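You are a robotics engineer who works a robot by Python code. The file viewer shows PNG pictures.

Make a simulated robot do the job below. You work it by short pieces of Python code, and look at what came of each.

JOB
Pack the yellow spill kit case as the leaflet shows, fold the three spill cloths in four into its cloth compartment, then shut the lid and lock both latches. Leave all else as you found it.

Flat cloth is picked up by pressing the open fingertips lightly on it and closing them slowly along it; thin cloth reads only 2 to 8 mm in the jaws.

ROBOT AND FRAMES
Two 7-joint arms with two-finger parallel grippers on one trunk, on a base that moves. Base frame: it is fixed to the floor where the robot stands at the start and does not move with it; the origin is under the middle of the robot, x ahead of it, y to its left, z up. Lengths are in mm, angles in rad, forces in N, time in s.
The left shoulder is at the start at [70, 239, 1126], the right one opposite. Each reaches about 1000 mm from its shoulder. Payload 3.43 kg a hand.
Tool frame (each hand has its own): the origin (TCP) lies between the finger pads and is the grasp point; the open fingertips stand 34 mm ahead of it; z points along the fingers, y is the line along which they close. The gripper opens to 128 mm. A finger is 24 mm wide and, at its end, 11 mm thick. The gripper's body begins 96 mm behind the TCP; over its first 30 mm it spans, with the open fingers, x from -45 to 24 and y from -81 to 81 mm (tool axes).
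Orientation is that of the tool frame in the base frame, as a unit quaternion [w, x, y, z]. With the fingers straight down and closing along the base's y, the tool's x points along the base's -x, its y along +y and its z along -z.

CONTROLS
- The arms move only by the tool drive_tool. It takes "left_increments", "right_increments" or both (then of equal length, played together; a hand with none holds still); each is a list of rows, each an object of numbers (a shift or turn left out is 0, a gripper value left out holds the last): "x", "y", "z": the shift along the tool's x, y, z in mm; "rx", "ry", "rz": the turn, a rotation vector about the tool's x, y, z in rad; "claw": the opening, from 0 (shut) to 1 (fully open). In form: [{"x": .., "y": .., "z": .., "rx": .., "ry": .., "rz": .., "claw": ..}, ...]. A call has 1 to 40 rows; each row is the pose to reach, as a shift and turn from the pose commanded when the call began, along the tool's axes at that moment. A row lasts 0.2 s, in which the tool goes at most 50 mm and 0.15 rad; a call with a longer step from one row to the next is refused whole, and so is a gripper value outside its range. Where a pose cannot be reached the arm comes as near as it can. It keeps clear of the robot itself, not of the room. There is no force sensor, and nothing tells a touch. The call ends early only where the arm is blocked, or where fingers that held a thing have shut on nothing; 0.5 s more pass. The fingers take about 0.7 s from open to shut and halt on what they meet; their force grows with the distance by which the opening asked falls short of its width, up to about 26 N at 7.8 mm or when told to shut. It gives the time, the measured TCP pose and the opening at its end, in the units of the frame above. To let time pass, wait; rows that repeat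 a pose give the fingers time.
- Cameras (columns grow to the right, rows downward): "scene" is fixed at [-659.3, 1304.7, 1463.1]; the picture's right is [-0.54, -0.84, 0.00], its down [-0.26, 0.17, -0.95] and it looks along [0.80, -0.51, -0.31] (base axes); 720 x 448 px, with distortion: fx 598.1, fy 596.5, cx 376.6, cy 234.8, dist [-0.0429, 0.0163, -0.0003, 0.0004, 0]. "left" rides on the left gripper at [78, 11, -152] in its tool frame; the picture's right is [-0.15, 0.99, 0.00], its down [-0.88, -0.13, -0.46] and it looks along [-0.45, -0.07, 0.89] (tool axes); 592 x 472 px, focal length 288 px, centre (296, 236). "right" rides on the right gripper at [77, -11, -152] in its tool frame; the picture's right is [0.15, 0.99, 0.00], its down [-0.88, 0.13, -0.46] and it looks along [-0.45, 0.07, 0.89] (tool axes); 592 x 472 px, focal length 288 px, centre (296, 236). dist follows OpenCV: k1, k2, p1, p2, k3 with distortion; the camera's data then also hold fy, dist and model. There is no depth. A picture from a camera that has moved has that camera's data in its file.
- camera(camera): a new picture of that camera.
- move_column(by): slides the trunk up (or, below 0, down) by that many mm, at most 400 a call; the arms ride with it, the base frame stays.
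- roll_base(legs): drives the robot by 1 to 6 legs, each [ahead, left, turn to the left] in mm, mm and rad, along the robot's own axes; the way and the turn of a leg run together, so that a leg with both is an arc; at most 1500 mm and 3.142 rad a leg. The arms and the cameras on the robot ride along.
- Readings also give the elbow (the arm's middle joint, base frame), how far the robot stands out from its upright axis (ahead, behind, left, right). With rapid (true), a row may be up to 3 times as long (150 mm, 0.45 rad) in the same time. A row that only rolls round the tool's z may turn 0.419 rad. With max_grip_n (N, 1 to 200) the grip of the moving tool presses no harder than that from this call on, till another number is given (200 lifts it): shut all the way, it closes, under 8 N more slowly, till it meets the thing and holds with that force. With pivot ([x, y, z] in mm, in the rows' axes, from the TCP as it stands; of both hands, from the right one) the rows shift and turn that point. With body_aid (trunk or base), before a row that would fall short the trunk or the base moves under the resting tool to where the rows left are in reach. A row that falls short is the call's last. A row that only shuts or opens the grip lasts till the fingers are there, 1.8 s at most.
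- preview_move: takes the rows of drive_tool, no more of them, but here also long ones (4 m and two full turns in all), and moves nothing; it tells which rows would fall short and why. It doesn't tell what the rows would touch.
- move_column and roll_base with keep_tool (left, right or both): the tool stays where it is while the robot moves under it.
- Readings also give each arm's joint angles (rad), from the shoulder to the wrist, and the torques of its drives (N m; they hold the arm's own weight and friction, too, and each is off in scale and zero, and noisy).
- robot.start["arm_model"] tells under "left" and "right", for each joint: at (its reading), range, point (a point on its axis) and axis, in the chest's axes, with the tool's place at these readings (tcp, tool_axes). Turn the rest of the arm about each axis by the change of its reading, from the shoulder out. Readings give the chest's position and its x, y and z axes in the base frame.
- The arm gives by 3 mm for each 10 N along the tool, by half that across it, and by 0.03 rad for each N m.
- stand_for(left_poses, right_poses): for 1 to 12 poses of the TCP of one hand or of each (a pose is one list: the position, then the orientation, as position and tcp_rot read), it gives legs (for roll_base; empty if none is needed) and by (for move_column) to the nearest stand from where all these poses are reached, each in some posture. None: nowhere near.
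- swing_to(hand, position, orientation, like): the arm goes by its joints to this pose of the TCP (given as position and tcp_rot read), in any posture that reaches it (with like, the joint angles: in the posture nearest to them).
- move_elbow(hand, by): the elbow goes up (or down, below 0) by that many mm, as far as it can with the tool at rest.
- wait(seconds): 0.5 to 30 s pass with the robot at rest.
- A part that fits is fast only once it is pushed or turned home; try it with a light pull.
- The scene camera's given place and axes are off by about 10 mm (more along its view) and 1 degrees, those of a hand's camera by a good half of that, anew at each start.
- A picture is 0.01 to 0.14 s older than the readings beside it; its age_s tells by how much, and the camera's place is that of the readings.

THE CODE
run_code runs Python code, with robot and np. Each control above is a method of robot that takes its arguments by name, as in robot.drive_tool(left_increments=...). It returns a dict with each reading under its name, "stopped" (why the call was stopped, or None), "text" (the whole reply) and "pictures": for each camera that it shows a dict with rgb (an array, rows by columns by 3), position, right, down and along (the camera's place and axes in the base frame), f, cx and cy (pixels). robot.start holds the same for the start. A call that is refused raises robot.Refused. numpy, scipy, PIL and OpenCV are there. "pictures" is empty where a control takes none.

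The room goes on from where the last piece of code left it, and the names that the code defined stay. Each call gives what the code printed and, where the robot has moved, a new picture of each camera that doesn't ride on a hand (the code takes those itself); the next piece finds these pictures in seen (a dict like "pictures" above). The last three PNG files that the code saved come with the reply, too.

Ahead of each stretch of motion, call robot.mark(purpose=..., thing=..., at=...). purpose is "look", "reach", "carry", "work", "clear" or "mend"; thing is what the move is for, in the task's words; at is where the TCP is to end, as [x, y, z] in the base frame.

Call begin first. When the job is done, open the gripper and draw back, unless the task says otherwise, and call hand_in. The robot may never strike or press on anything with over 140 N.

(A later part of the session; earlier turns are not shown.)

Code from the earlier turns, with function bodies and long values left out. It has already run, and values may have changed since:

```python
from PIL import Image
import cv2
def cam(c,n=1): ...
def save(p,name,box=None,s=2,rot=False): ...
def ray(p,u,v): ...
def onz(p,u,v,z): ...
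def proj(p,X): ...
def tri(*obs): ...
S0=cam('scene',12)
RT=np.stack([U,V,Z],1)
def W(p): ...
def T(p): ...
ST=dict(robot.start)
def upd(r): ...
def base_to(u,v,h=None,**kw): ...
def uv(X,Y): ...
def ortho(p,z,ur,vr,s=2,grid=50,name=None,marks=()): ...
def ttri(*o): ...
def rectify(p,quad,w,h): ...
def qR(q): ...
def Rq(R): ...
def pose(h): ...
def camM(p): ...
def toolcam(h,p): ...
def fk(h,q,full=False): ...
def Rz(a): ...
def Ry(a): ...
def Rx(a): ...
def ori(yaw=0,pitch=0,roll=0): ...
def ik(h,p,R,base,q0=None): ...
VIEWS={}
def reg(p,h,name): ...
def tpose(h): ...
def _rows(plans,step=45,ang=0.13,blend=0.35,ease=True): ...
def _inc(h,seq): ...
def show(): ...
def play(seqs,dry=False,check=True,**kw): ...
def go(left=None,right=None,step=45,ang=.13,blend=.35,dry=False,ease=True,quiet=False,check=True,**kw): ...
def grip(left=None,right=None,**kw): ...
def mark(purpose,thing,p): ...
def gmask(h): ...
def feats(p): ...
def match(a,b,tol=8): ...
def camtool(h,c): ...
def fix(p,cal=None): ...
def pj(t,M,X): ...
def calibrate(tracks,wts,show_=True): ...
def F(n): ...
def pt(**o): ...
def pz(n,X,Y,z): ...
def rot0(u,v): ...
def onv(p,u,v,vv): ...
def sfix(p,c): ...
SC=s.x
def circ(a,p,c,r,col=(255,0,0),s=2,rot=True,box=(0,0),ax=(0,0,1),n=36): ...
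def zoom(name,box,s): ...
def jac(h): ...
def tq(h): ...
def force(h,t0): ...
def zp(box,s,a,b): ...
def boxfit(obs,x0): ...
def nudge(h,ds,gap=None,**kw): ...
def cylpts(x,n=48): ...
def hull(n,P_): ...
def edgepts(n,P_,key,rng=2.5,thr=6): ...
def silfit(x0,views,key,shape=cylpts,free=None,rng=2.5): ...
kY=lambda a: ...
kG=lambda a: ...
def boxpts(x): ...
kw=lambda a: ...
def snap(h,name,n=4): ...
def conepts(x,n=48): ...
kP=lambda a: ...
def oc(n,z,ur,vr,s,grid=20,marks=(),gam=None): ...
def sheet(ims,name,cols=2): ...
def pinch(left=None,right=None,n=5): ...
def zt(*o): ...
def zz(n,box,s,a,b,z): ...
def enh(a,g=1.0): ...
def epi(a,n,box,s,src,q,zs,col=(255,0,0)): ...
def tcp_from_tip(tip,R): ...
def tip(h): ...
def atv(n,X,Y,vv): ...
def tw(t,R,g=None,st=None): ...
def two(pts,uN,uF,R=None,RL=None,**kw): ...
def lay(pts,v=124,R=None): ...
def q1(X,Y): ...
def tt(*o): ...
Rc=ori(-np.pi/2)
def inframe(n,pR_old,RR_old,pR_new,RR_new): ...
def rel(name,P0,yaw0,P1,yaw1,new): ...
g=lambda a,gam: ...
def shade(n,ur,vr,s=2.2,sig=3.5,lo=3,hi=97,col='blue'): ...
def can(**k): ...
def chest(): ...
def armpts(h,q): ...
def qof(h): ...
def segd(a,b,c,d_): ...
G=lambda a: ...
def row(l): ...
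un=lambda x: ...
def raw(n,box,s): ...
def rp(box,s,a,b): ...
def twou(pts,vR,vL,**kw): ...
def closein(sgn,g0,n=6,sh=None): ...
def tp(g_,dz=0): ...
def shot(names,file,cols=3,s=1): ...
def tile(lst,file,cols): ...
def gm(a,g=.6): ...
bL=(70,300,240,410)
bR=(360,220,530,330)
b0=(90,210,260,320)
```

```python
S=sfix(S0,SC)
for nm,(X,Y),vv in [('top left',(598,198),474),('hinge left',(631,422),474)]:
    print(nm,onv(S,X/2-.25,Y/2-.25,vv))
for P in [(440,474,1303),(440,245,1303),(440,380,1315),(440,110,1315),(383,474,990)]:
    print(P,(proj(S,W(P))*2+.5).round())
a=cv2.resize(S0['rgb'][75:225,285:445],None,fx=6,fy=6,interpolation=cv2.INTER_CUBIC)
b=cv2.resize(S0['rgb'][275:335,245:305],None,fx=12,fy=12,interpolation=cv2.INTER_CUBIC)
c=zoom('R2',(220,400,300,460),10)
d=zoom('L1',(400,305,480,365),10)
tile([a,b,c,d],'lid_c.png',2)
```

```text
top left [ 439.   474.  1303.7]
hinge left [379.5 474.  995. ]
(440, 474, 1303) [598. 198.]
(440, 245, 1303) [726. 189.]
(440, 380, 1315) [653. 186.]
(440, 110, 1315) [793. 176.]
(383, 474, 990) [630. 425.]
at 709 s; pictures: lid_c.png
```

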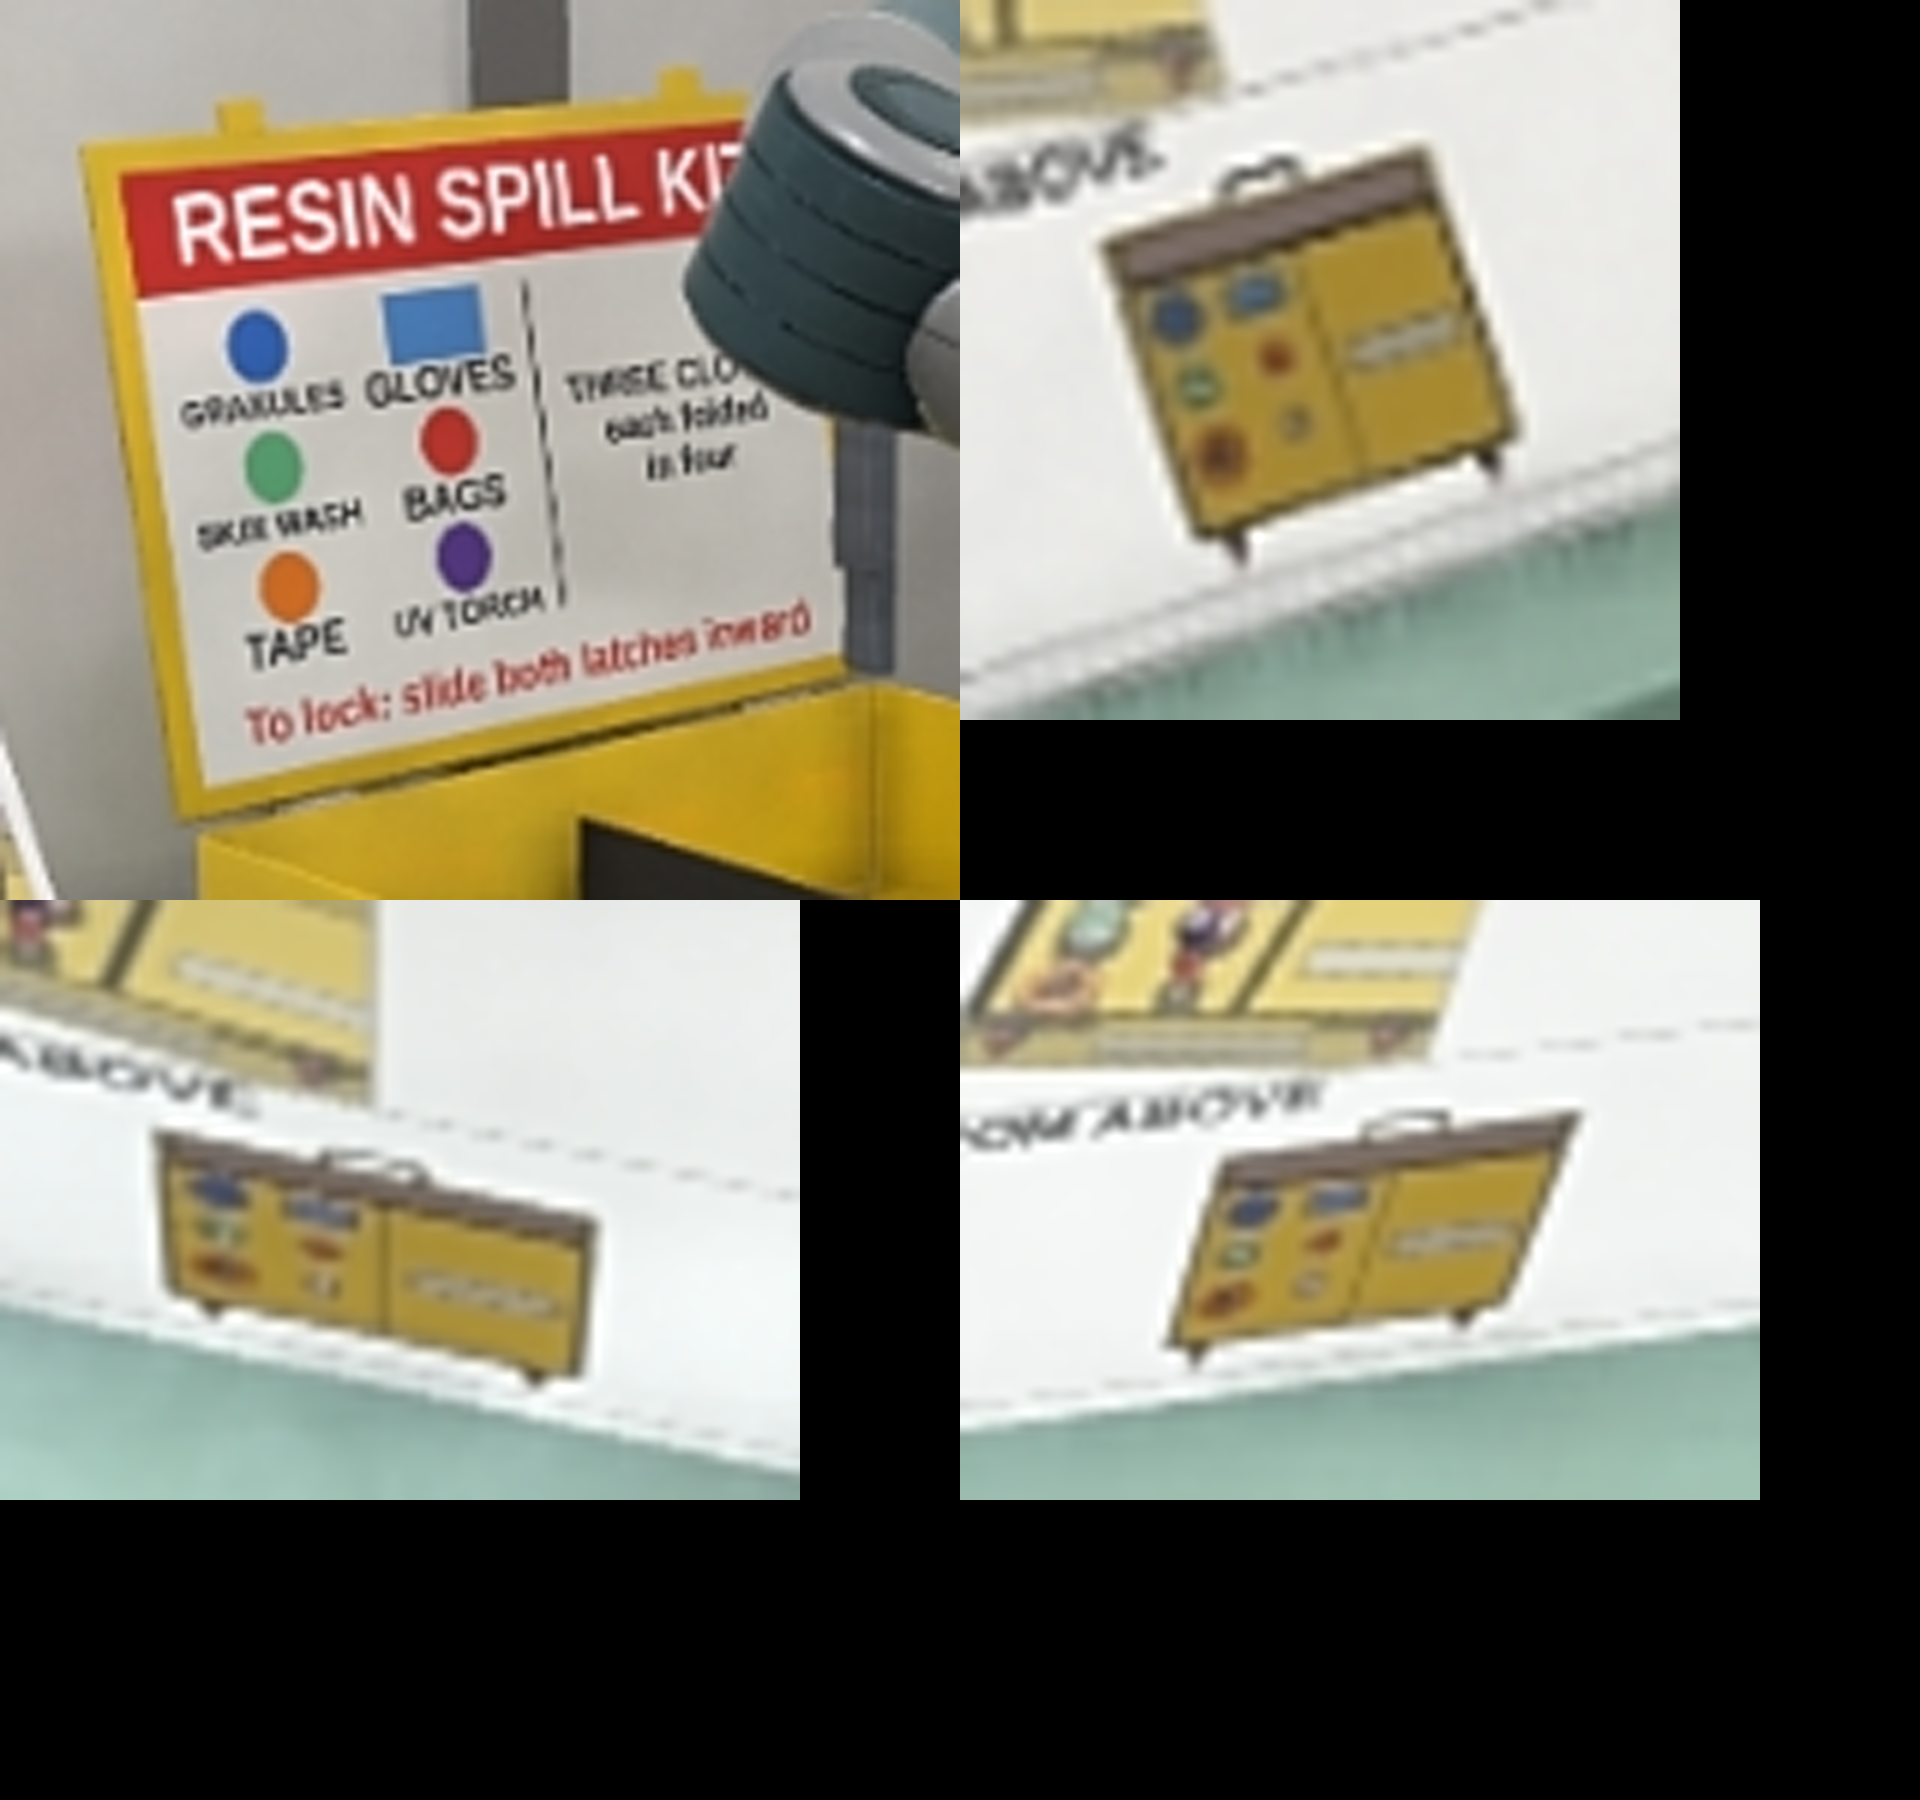

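```python
print(stand:=robot.stand_for(right_poses=[list(W([478,245,1375]))+list(ST['right_tcp_rot']),list(W([478,245,1280]))+list(ST['right_tcp_rot']),list(W([110,245,1060]))+list(ST['right_tcp_rot'])]))
for cz in (1332,1450):
    q=np.array(qof('right'))
    for p in [(195,75,1225),(300,180,1390),(478,245,1375),(478,245,1280),(380,245,1300),(200,245,1220),(110,245,1060)]:
        q,e,m,el=ik('right',p,Rc,(-297.5,698,cz),q); print(cz,p,q.round(2),e,m,el)
```

```text
{'stopped': None, 'text': 'legs: [[225.0, 75.0, 0.0]]\nby: 100.0', 'legs': [[225.0, 75.0, 0.0]], 'by': 100.0, 'pictures': {}}
1332 (195, 75, 1225) [ 2.13  1.4  -1.89  1.6  -1.47  1.81 -1.37] 0.0 0.2 [-132.   41. 1380.]
1332 (300, 180, 1390) [ 2.38  0.92 -2.13  1.24 -1.17  1.84 -1.33] 0.0 0.17 [ -20.  134. 1526.]
1332 (478, 245, 1375) [ 1.97  0.35 -1.88  0.18 -1.35  1.89 -1.76] 14.9 0.12 [ 158.  341. 1486.]
1332 (478, 245, 1280) [ 1.9   0.49 -1.93  0.5  -1.26  1.74 -1.59] 0.0 0.27 [ 148.  283. 1451.]
1332 (380, 245, 1300) [ 2.11  0.8  -2.01  1.18 -1.22  1.69 -1.25] 0.0 0.32 [  54.  170. 1486.]
1332 (200, 245, 1220) [ 2.14  1.25 -1.93  1.94 -1.34  1.68 -0.9 ] 0.0 0.33 [ -81.   61. 1412.]
1332 (110, 245, 1060) [ 1.62  1.47 -1.74  2.24 -1.64  1.48 -0.8 ] 0.0 0.27 [-152.   34. 1330.]
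1450 (195, 75, 1225) [ 1.67  1.45 -1.66  1.66 -1.56  1.58 -1.36] 0.0 0.42 [-141.   37. 1456.]
1450 (300, 180, 1390) [ 2.15  1.06 -1.98  1.44 -1.31  1.72 -1.23] 0.0 0.29 [ -23.   98. 1569.]
1450 (478, 245, 1375) [ 1.88  0.52 -1.93  0.57 -1.26  1.7  -1.55] 0.0 0.31 [ 145.  270. 1559.]
1450 (478, 245, 1280) [ 1.75  0.6  -1.85  0.73 -1.34  1.57 -1.46] 0.0 0.44 [ 140.  240. 1509.]
1450 (380, 245, 1300) [ 1.88  0.89 -1.88  1.31 -1.37  1.56 -1.18] 0.0 0.44 [  57.  145. 1532.]
1450 (200, 245, 1220) [ 1.76  1.29 -1.78  1.99 -1.54  1.52 -0.88] 0.0 0.48 [ -79.   54. 1471.]
1450 (110, 245, 1060) [ 1.23  1.41 -1.67  2.16 -1.87  1.24 -0.77] 0.0 0.36 [-132.   40. 1413.]
at 709 s; pictures: scene
```

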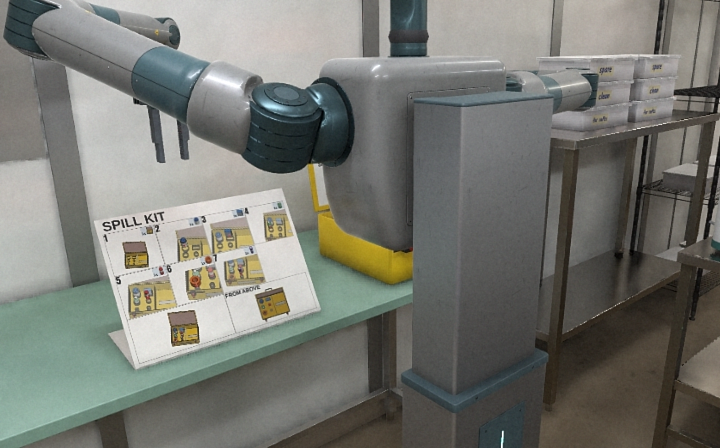

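```python
mark('reach','lid',(475,245,1375))
upd(robot.move_column(by=112)); show()
go(right=[((310,180,1385),Rc,80),((475,245,1375),Rc,60)])
p=snap('right','R132'); save(p,'r132.png',rot=True)
print(chest())
```

```text
left [ 327.3  889.3 1346.8] z [-0. -0. -1.] y [-0.  1. -0.] gap 44.0 q [ 2.04  0.62 -1.9   1.69 -1.2   1.48 -2.14] elb [ 113. 1159. 1600.]
right [ 195.1   75.  1217.6] z [ 0. -0. -1.] y [1. 0. 0.] gap 100.4 q [ 1.65  1.46 -1.63  1.69 -1.56  1.59 -1.35] elb [-146.   35. 1449.]
left [ 326.9  889.9 1347.6] z [-0.   -0.01 -1.  ] y [-0.    1.   -0.01] gap 44.0 q [ 2.04  0.62 -1.9   1.7  -1.2   1.48 -2.14] elb [ 112. 1159. 1601.]
right [ 475.2  244.7 1375.1] z [-0.01 -0.   -1.  ] y [ 1.   -0.   -0.01] gap 59.4 q [ 1.8   0.58 -1.54  0.68 -1.58  1.82 -1.48] elb [ 141.  248. 1532.]
[-285.13  696.61 1444.4 ]
at 715 s; pictures: scene, r132.png
```

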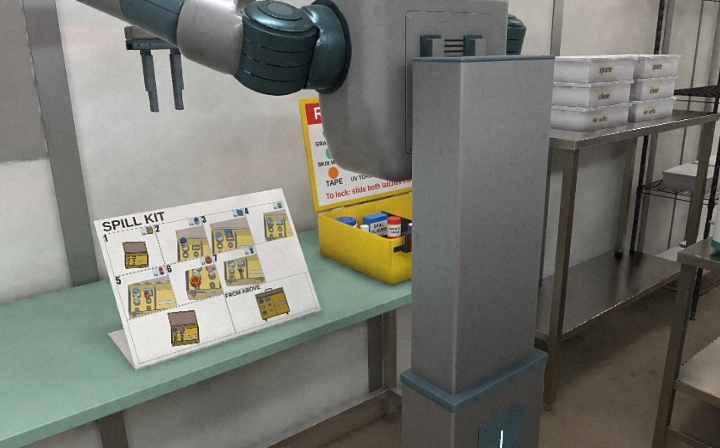

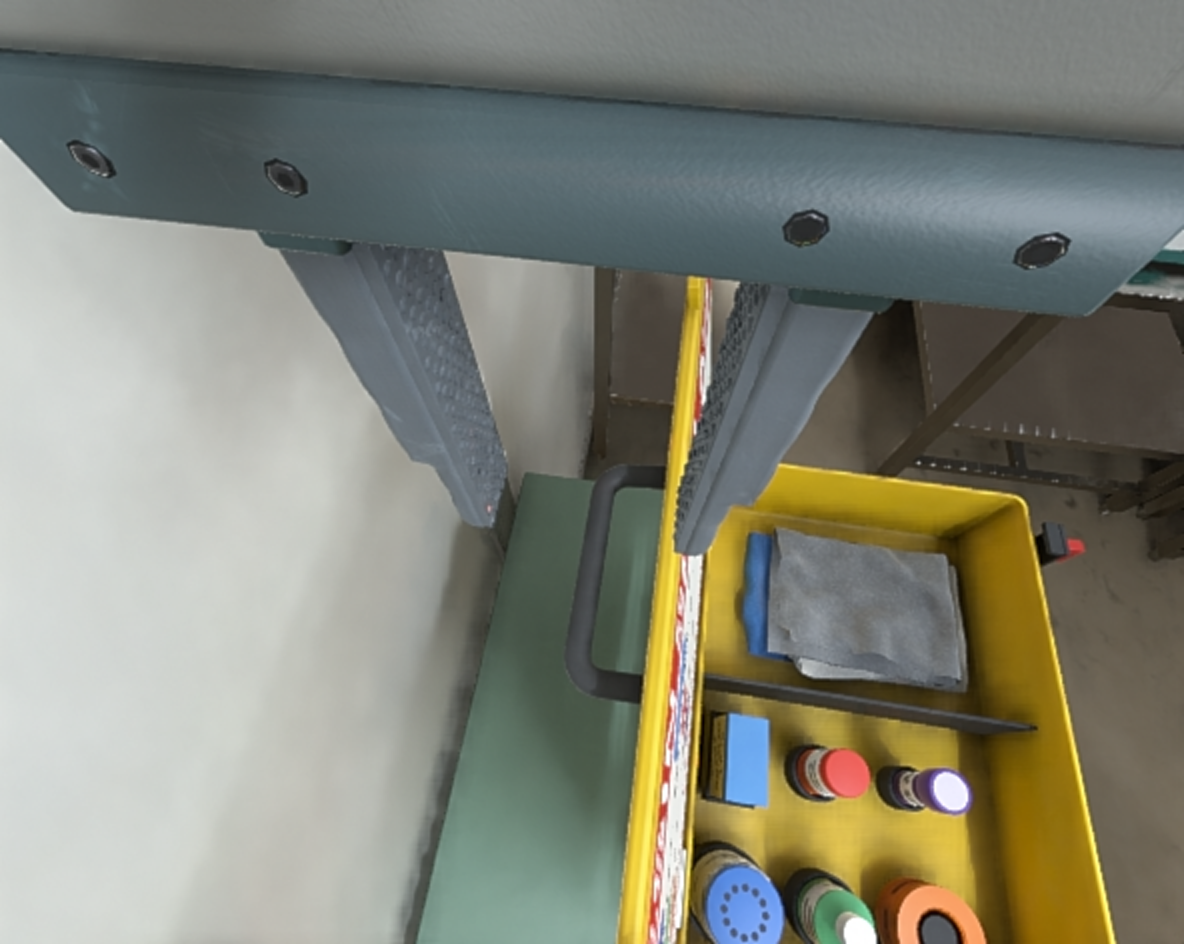

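```python
box=(260,210,380,370); s=7
Image.fromarray(gm(zoom('R132',box,s),.7)).save('h1.png')
for z in (1200,1230,1250,1270,1290):
    a=pz('R132',645,476,z); b=pz('R132',622,686,z); c=pz('R132',591,575,z)
    print(z,a,b,(a[1]+b[1])/2,c)
for X,Y in [(660,560),(678,560),(630,850),(650,850)]: print(pz('R132',X,Y,1303))
print(T(F('R132')['position']))
tile([gm(zoom('R44',(60,200,220,360),5)),gm(zoom('R131',(60,180,220,340),5)),gm(zoom('R106',(60,180,220,340),5)),gm(zoom('R42',(0,120,160,280),5))],'h2.png',2)
```

```text
1200 [ 454.4  159.1 1200. ] [ 453.3  283.9 1200. ] 221.5 [ 478.4  226.8 1200. ]
1230 [ 455.2  174.2 1230. ] [ 454.2  287.4 1230. ] 230.79999999999998 [ 477.   235.7 1230. ]
1250 [ 455.8  184.4 1250. ] [ 454.9  289.8 1250. ] 237.10000000000002 [ 476.   241.6 1250. ]
1270 [ 456.3  194.5 1270. ] [ 455.5  292.2 1270. ] 243.35 [ 475.1  247.5 1270. ]
1290 [ 456.9  204.6 1290. ] [ 456.1  294.5 1290. ] 249.55 [ 474.2  253.4 1290. ]
[ 447.5  247.2 1303. ]
[ 440.4  246.2 1303. ]
[ 447.9  344.8 1303. ]
[ 441.6  343.8 1303. ]
[ 463.41  321.92 1522.01]
at 715 s; pictures: h1.png, h2.png
```

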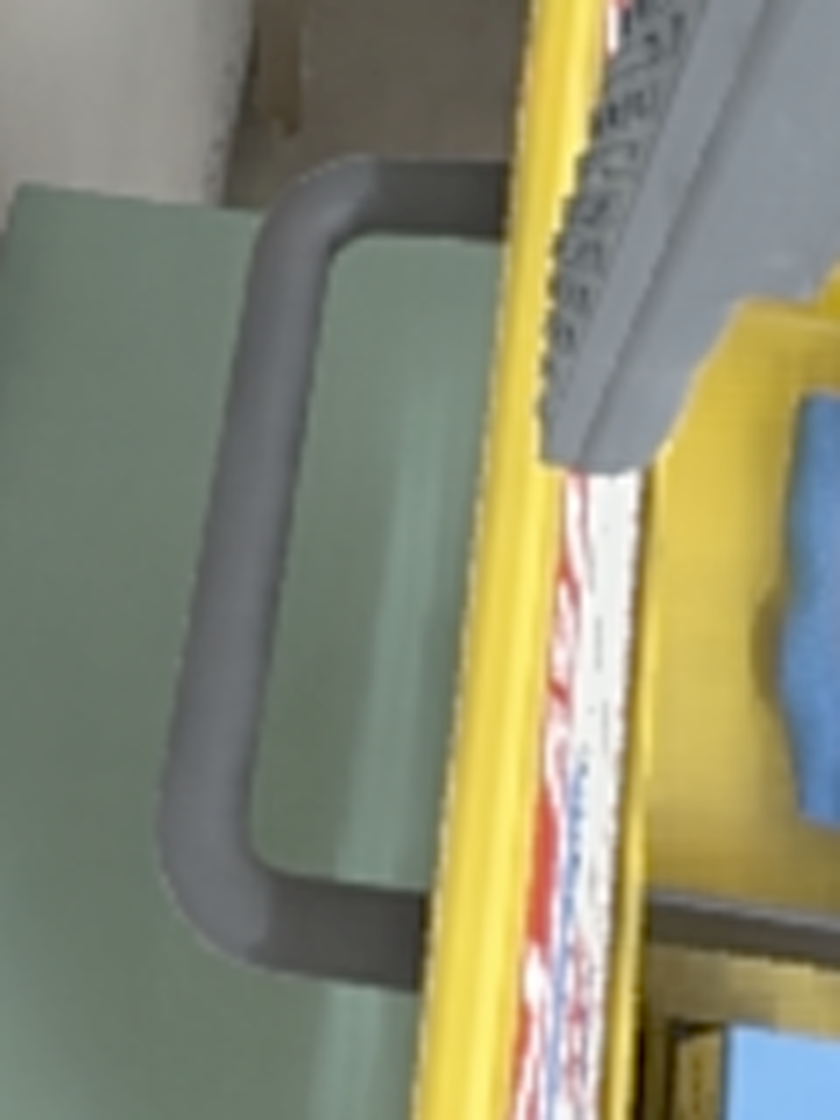

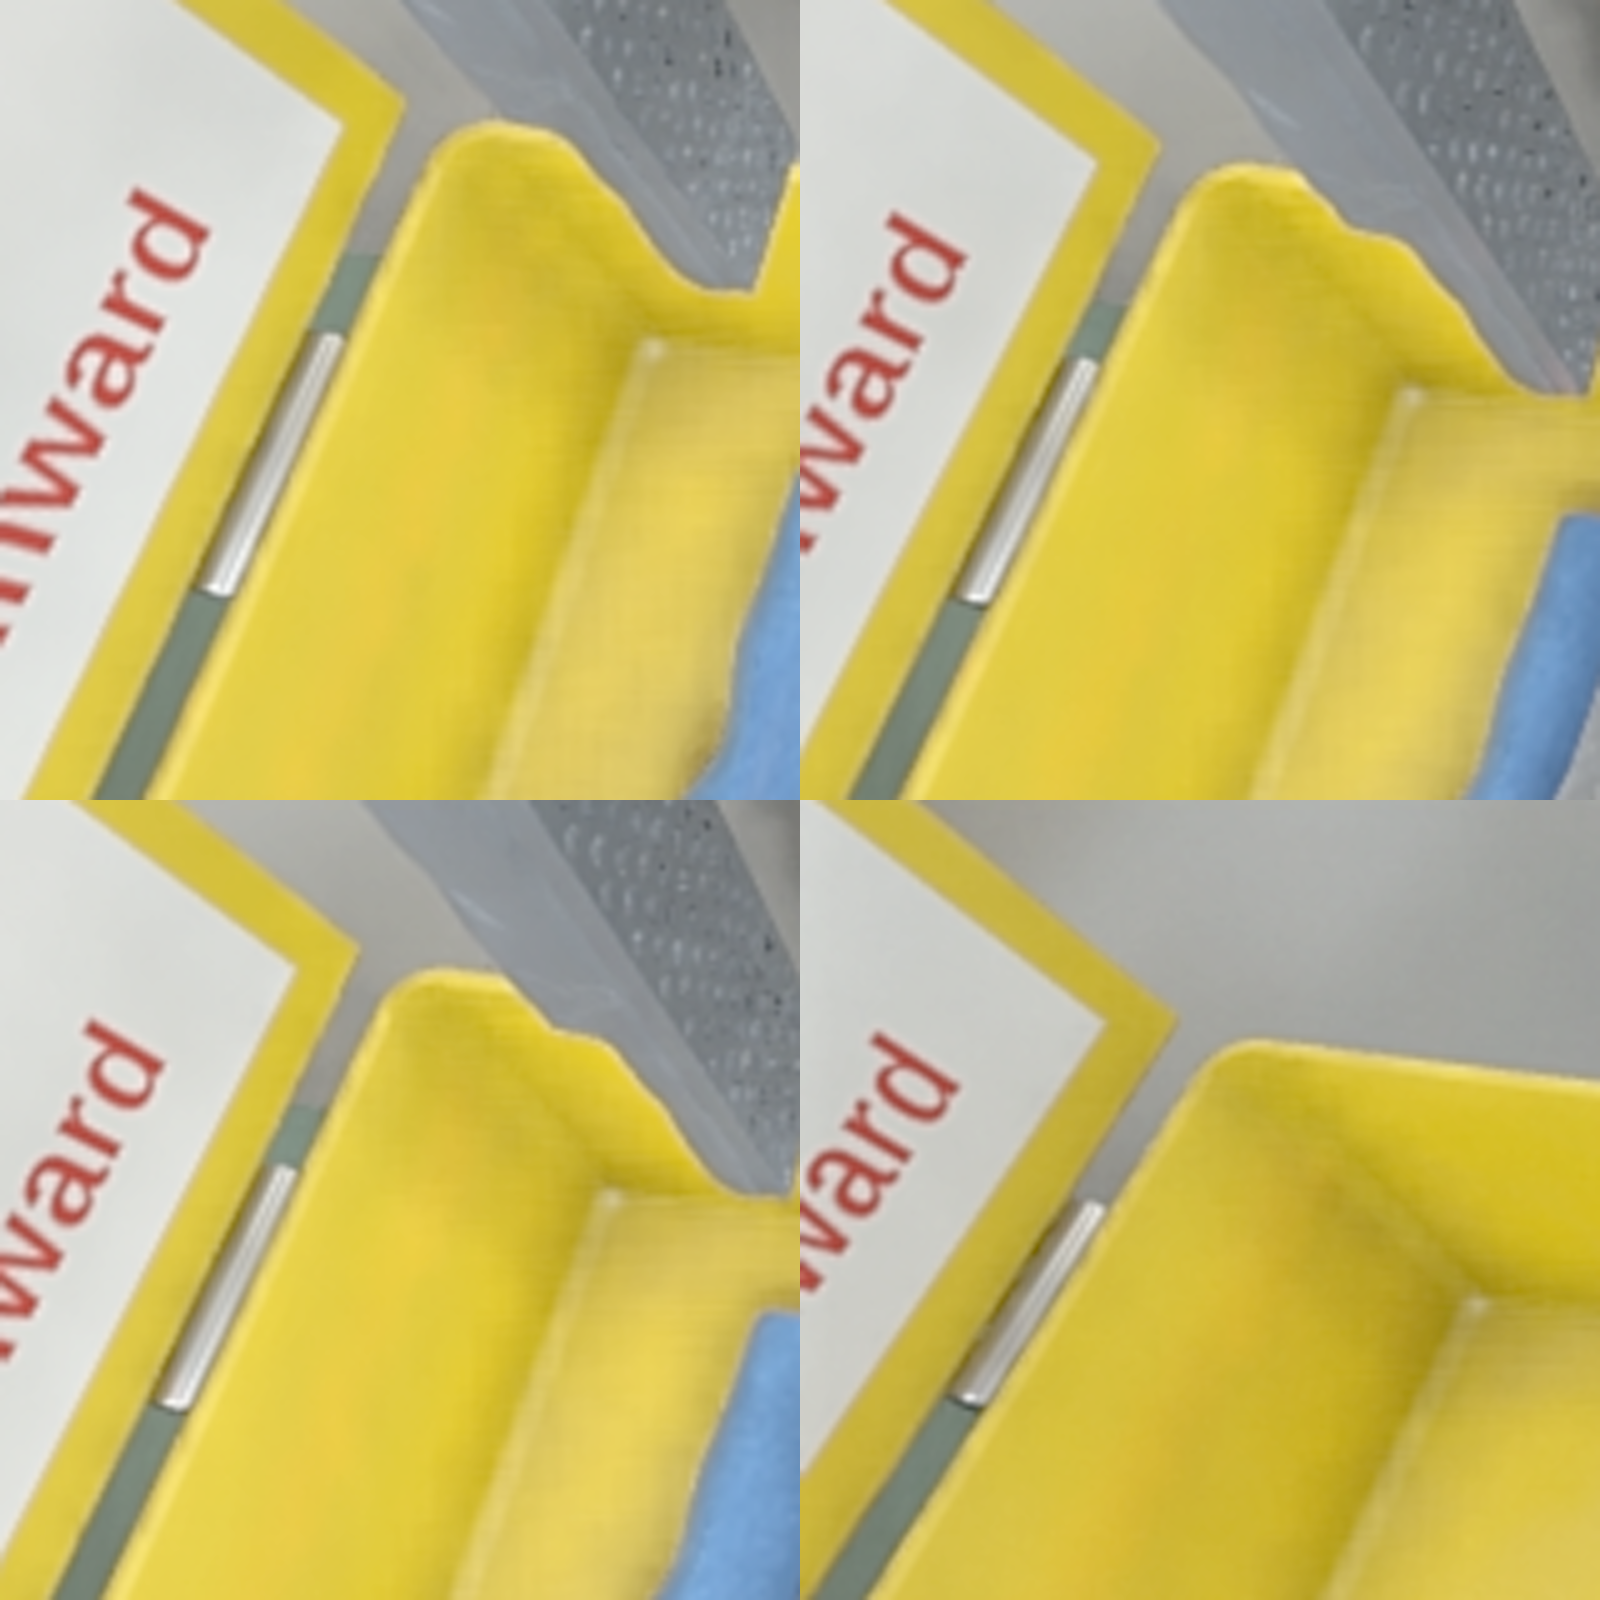

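```python
B44=(60,200,220,360);B131=(60,180,220,340);B42=(0,120,160,280)
print('near end',zt(('R44',B44,5,215,590),('R131',B131,5,175,596),('R106',B131,5,173,603),('R42',B42,5,166,598)))
print('lid corner',zt(('R44',B44,5,406,100),('R131',B131,5,361,147),('R106',B131,5,360,148),('R42',B42,5,380,218)))
for z in (985,990,995):
    print(z,zz('R44',B44,5,215,590,z),zz('R42',B42,5,166,598,z),zz('R131',B131,5,175,596,z))
print(T(F('R106')['position']))
tile([gm(zoom('R26',(240,170,400,240),8)),gm(zoom('R26',(440,200,592,270),8)),gm(zoom('R2',(440,230,592,300),8))],'h3.png',1)
box=(260,210,380,370); s=7
for z in (1265,1272,1280):
    print(z,'bar edges',zz('R132',box,s,205,550,z),zz('R132',box,s,284,560,z),'far leg',zz('R132',box,s,450,160,z),zz('R132',box,s,450,237,z),'near leg',zz('R132',box,s,370,882,z),zz('R132',box,s,370,980,z))
```

```text
near end (array([381.6, 113.5, 986.2]), [0.1, 0.4, 0.1, 0.4])
lid corner (array([386.1,  13.4, 987.3]), [0.4, 0.7, 0.2, 0.1])
985 [382.3 113.4 985. ] [383.2 113.4 985. ] [382.3 113.  985. ]
990 [378.9 113.9 990. ] [377.7 115.1 990. ] [378.6 113.7 990. ]
995 [375.5 114.4 995. ] [372.2 116.7 995. ] [374.8 114.5 995. ]
[ 181.19  150.64 1254.29]
1265 bar edges [ 481.   247.7 1265. ] [ 470.6  247.5 1265. ] far leg [ 455.2  185.8 1265. ] [ 454.   197.9 1265. ] near leg [ 454.6  285.6 1265. ] [ 453.3  296.7 1265. ]
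1272 bar edges [ 480.5  249.7 1272. ] [ 470.4  249.5 1272. ] far leg [ 455.5  189.5 1272. ] [ 454.2  201.3 1272. ] near leg [ 454.9  286.6 1272. ] [ 453.6  297.4 1272. ]
1280 bar edges [ 480.  252. 1280.] [ 470.2  251.9 1280. ] far leg [ 455.7  193.7 1280. ] [ 454.5  205.2 1280. ] near leg [ 455.2  287.8 1280. ] [ 453.9  298.2 1280. ]
at 715 s; pictures: h3.png
```

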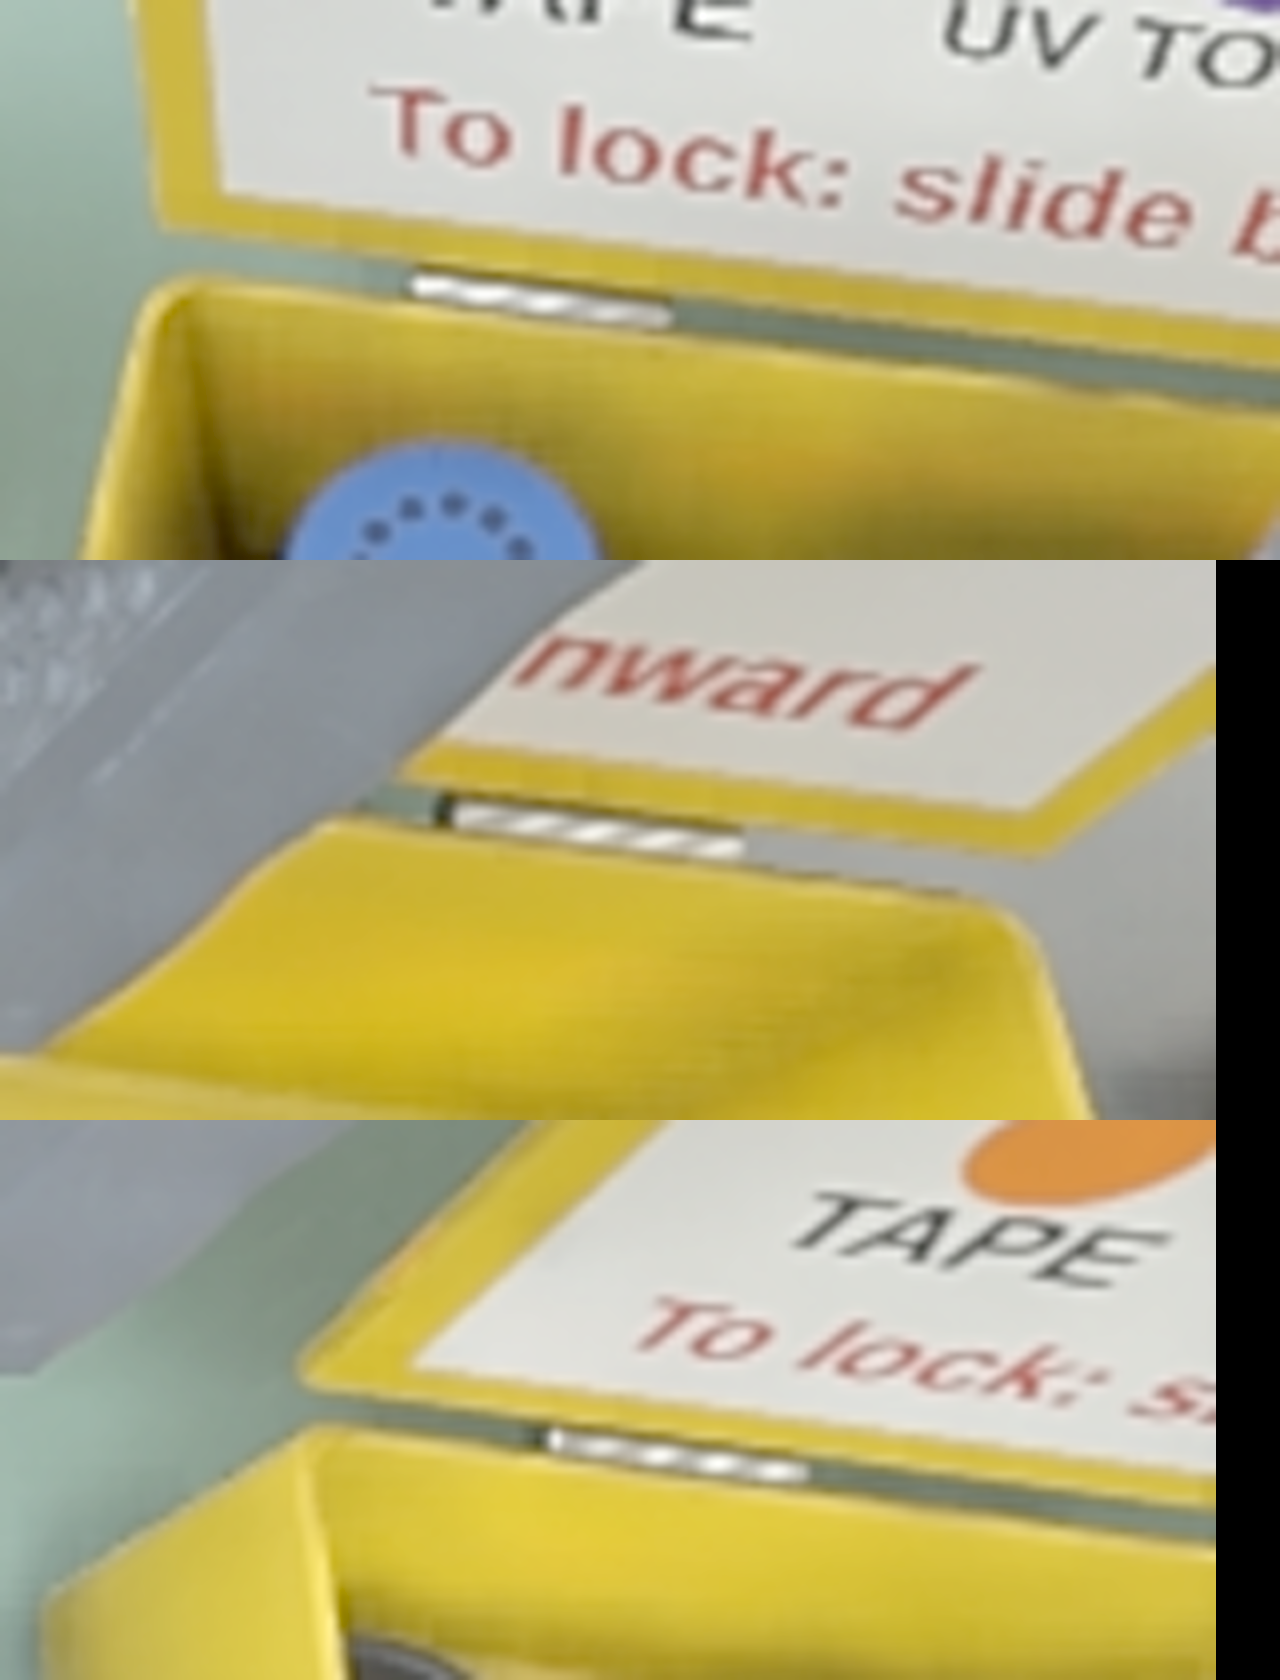

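```python
p=F('R132'); P,R=tpose('right')
def ontool(X,Y,x=12):
    o,d=ray(p,*uv(X,Y)); o=R.T@(T(o)-P); d=R.T@(RT.T@d); return (o+d*(x-o[0])/d[0]).round(1)
for q in [(706,552),(728,512),(757,500),(790,445),(868,315),(676,550),(770,292),(473,524),(492,526),(433,466),(412,460),(380,405),(285,252)]:
    print(q,ontool(*q))
Image.fromarray(gm(zoom('R132',(130,110,450,290),5),.8)).save('f1.png')
```

```text
(706, 552) [ 12.  -38.9  30.2]
(728, 512) [ 12.  -39.2  -3.1]
(757, 500) [ 12.  -44.5 -12.8]
(790, 445) [ 12.  -44.4 -41.3]
(868, 315) [ 12.  -44.2 -80.6]
(676, 550) [ 12.  -29.5  32.3]
(770, 292) [ 12.  -29.1 -83.1]
(473, 524) [12.  39.  34.7]
(492, 526) [12.  32.3 34.1]
(433, 466) [12.  41.9 -7.3]
(412, 460) [12.  47.3 -9.3]
(380, 405) [ 12.   46.9 -36.4]
(285, 252) [ 12.   47.3 -80.7]
at 715 s; pictures: f1.png
```

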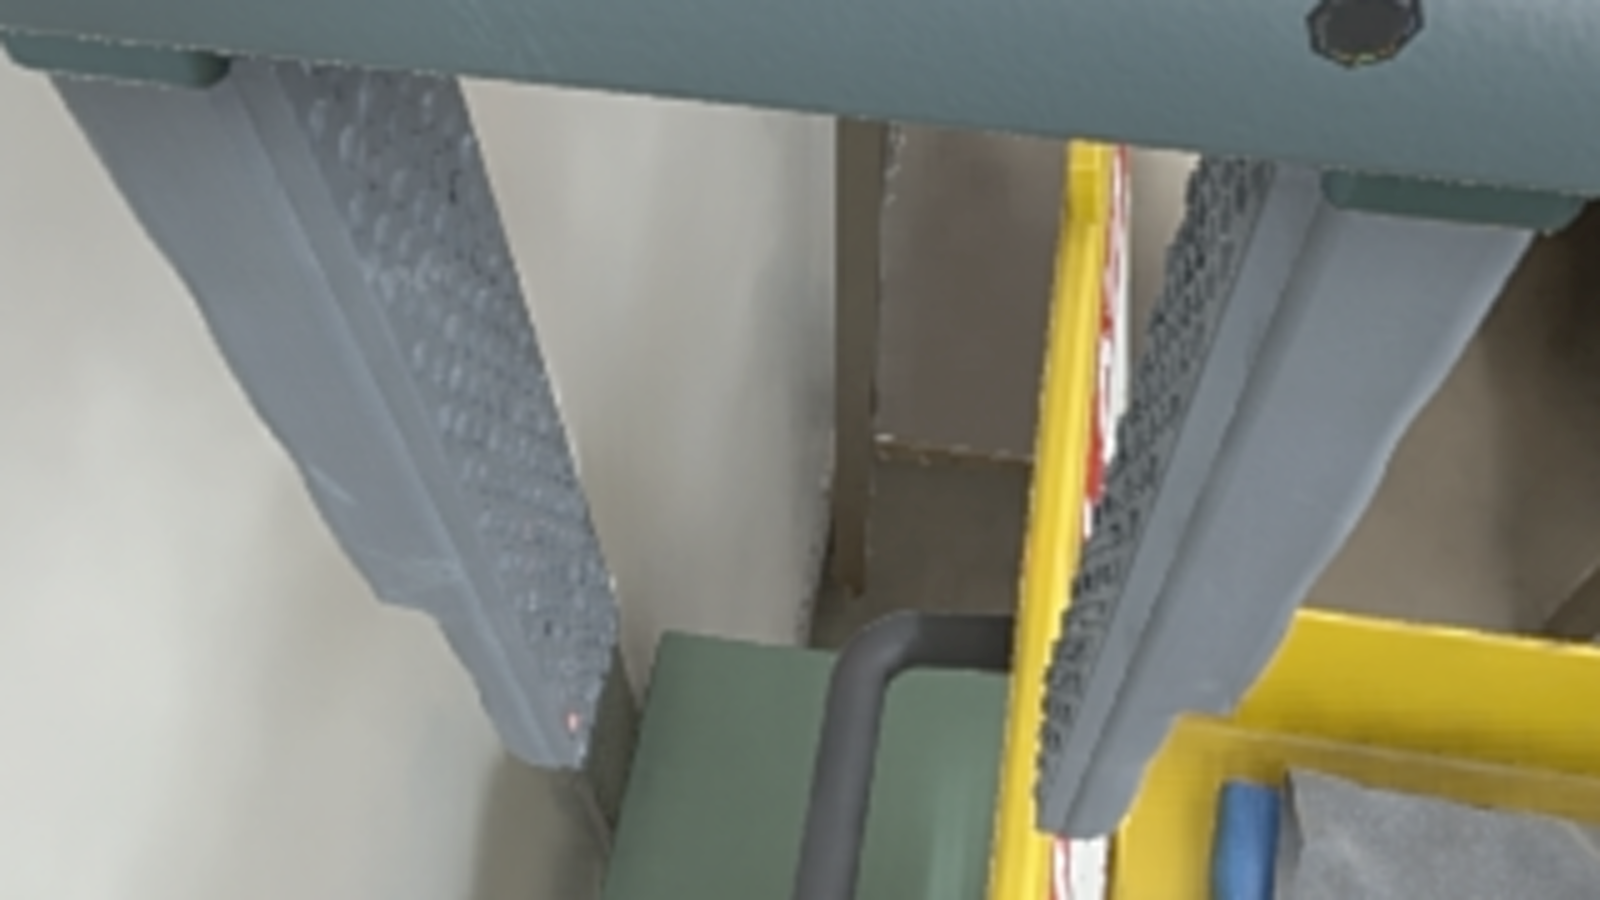

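```python
mark('reach','lid handle',(475.5,244,1288))
go(right=[((475.5,244,1349),Rc,22)],step=14)
p=snap('right','R133'); save(p,'r133.png',rot=True)
```

```text
left [ 327.   890.1 1347.5] z [-0.   -0.01 -1.  ] y [-0.    1.   -0.01] gap 44.0 q [ 2.04  0.62 -1.9   1.7  -1.2   1.48 -2.14] elb [ 112. 1159. 1601.]
right [ 475.5  245.  1348.6] z [ 0. -0. -1.] y [ 1. -0.  0.] gap 22.4 q [ 1.76  0.61 -1.53  0.75 -1.57  1.78 -1.44] elb [ 137.  236. 1517.]
at 716 s; pictures: scene, r133.png
```

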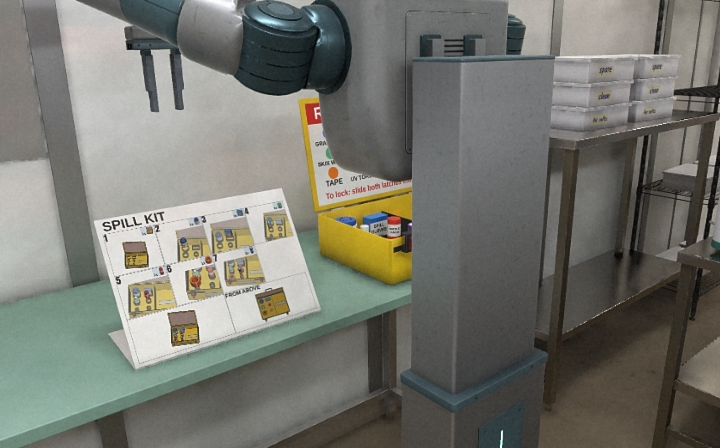

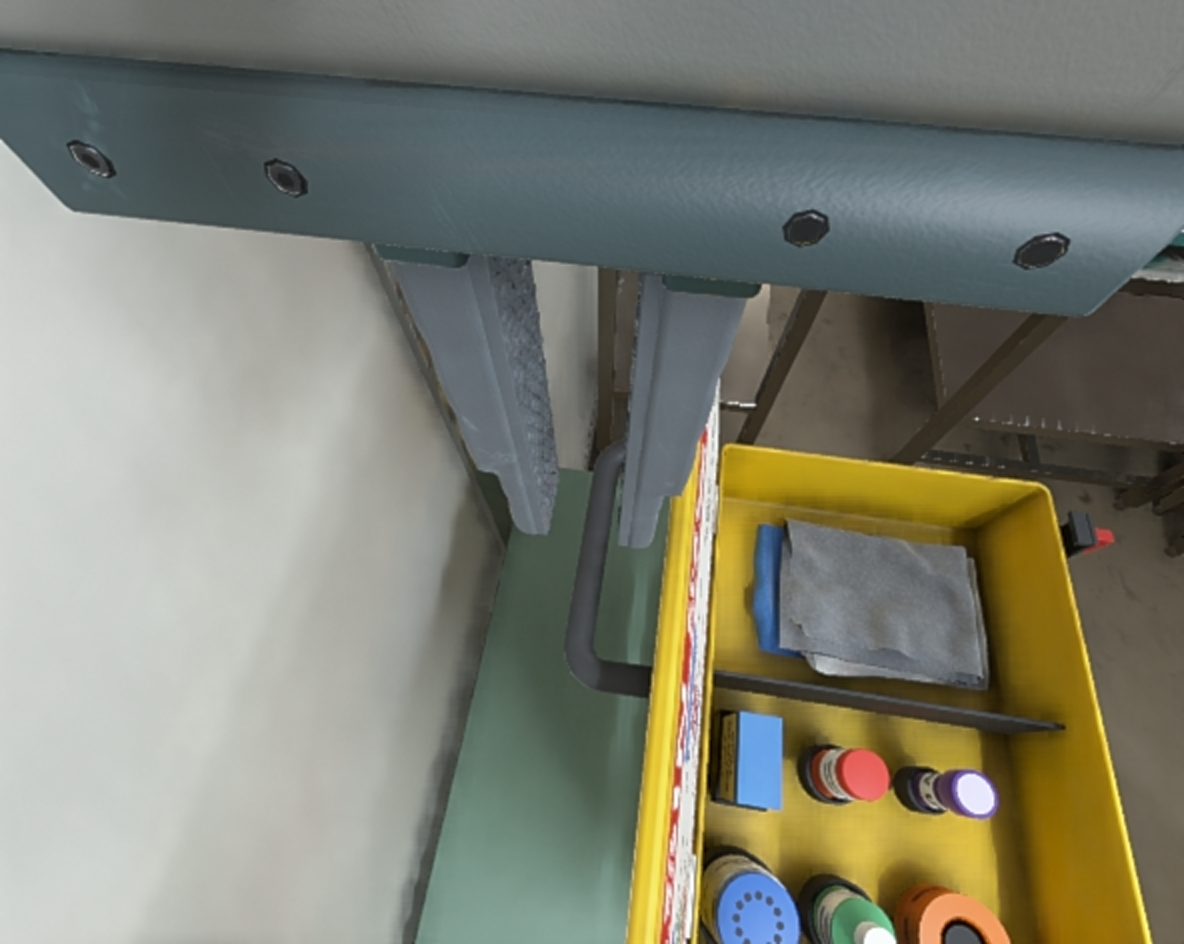

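```python
print([pz('R133',X,Y,1272) for X,Y in((576,580),(602,583))],pz('R133',661,600,1302))
t0=tq('right')
go(right=[((475.5,244,1289),Rc)],step=25)
print(force('right',t0))
p=snap('right','R134'); save(p,'r134.png',rot=True)
```

```text
[array([ 480.3,  259.1, 1272. ]), array([ 469.9,  258.8, 1272. ])] [ 448.3  270.2 1302. ]
left [ 327.1  890.1 1347.4] z [-0.   -0.01 -1.  ] y [-0.    1.   -0.01] gap 44.0 q [ 2.04  0.62 -1.9   1.7  -1.2   1.48 -2.14] elb [ 112. 1159. 1601.]
right [ 475.7  243.6 1289. ] z [-0.01  0.   -1.  ] y [ 1.    0.01 -0.01] gap 22.4 q [ 1.68  0.64 -1.53  0.8  -1.58  1.7  -1.42] elb [ 135.  225. 1485.]
[1.6 1.8 0.2]
at 717 s; pictures: scene, r134.png
```

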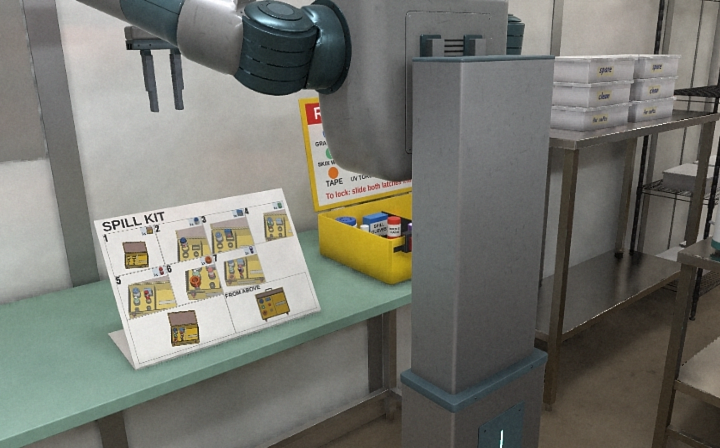

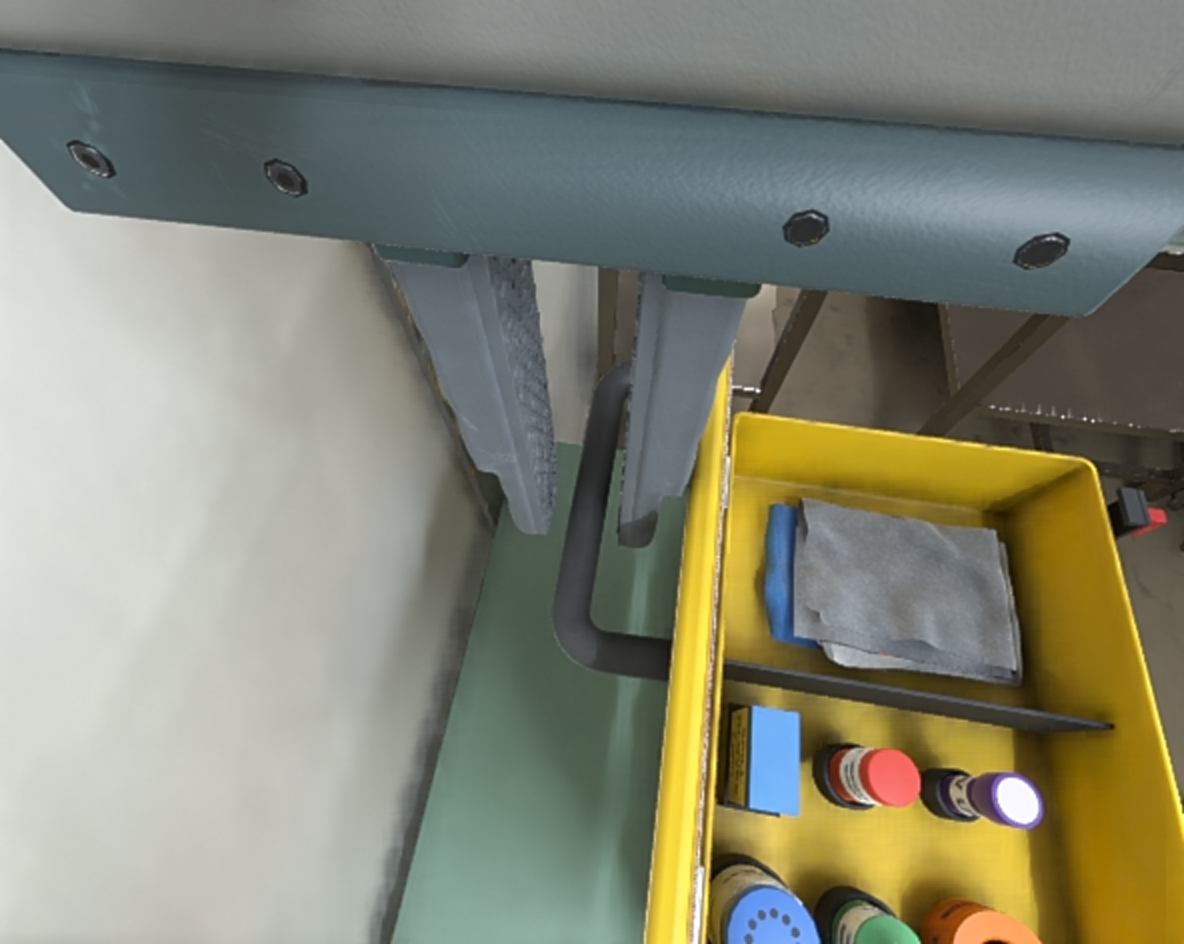

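```python
from scipy.ndimage import map_coordinates
def prof(n,P0,P1,N=200):
    p=F(n); Ps=np.linspace(P0,P1,N); q=proj(p,np.array([W(x) for x in Ps])); g=p['rgb'].astype(float)
    return Ps,np.stack([map_coordinates(g[...,c],[q[:,1],q[:,0]],order=1) for c in range(3)],1)
def edges(n,P0,P1,ax):
    Ps,c=prof(n,P0,P1); s=c[:,1]-c[:,0]*0.5; d=np.gradient(s); i=np.argmin(d); j=np.argmax(d); return Ps[i,ax].round(1),Ps[j,ax].round(1)
for z in (1260,1266,1272,1278):
    print(z,[edges(n,(458,275,z),(458,310,z),1) for n in('R132','R133','R134')],[edges(n,(460,268,z),(490,268,z),0) for n in('R132','R133','R134')])
    print('   far',[edges(n,(460,180,z),(460,215,z),1) for n in('R132',)])
```

```text
1260 [(np.float64(285.2), np.float64(296.6)), (np.float64(285.6), np.float64(297.2)), (np.float64(285.0), np.float64(297.2))] [(np.float64(470.7), np.float64(482.2)), (np.float64(470.6), np.float64(482.2)), (np.float64(470.4), np.float64(482.2))]
   far [(np.float64(184.0), np.float64(196.2))]
1266 [(np.float64(286.1), np.float64(297.3)), (np.float64(286.4), np.float64(298.0)), (np.float64(286.3), np.float64(298.0))] [(np.float64(470.3), np.float64(481.4)), (np.float64(470.3), np.float64(481.9)), (np.float64(470.4), np.float64(481.4))]
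   far [(np.float64(187.4), np.float64(199.0))]
1272 [(np.float64(287.0), np.float64(297.9)), (np.float64(287.3), np.float64(298.6)), (np.float64(287.5), np.float64(298.7))] [(np.float64(470.3), np.float64(481.3)), (np.float64(470.3), np.float64(481.3)), (np.float64(469.9), np.float64(480.8))]
   far [(np.float64(190.6), np.float64(202.0))]
1278 [(np.float64(287.7), np.float64(298.6)), (np.float64(288.2), np.float64(299.3)), (np.float64(288.5), np.float64(299.4))] [(np.float64(470.3), np.float64(481.0)), (np.float64(469.8), np.float64(480.5)), (np.float64(469.6), np.float64(480.1))]
   far [(np.float64(193.5), np.float64(204.8))]
at 717 s; pictures: none, as the robot has not moved
```

```python
go(right=[((475,244,1286.5),Rc,0)],max_grip_n=18)
p=snap('right','R135'); save(p,'r135.png',rot=True)
```

```text
left [ 326.6  890.2 1347.7] z [-0.   -0.01 -1.  ] y [-0.    1.   -0.01] gap 44.0 q [ 2.04  0.62 -1.9   1.69 -1.2   1.48 -2.14] elb [ 112. 1159. 1601.]
right [ 473.7  244.1 1287. ] z [ 0. -0. -1.] y [ 1.   -0.01  0.  ] gap 11.8 q [ 1.67  0.65 -1.53  0.83 -1.58  1.7  -1.39] elb [ 132.  220. 1483.]
at 718 s; pictures: scene, r135.png
```

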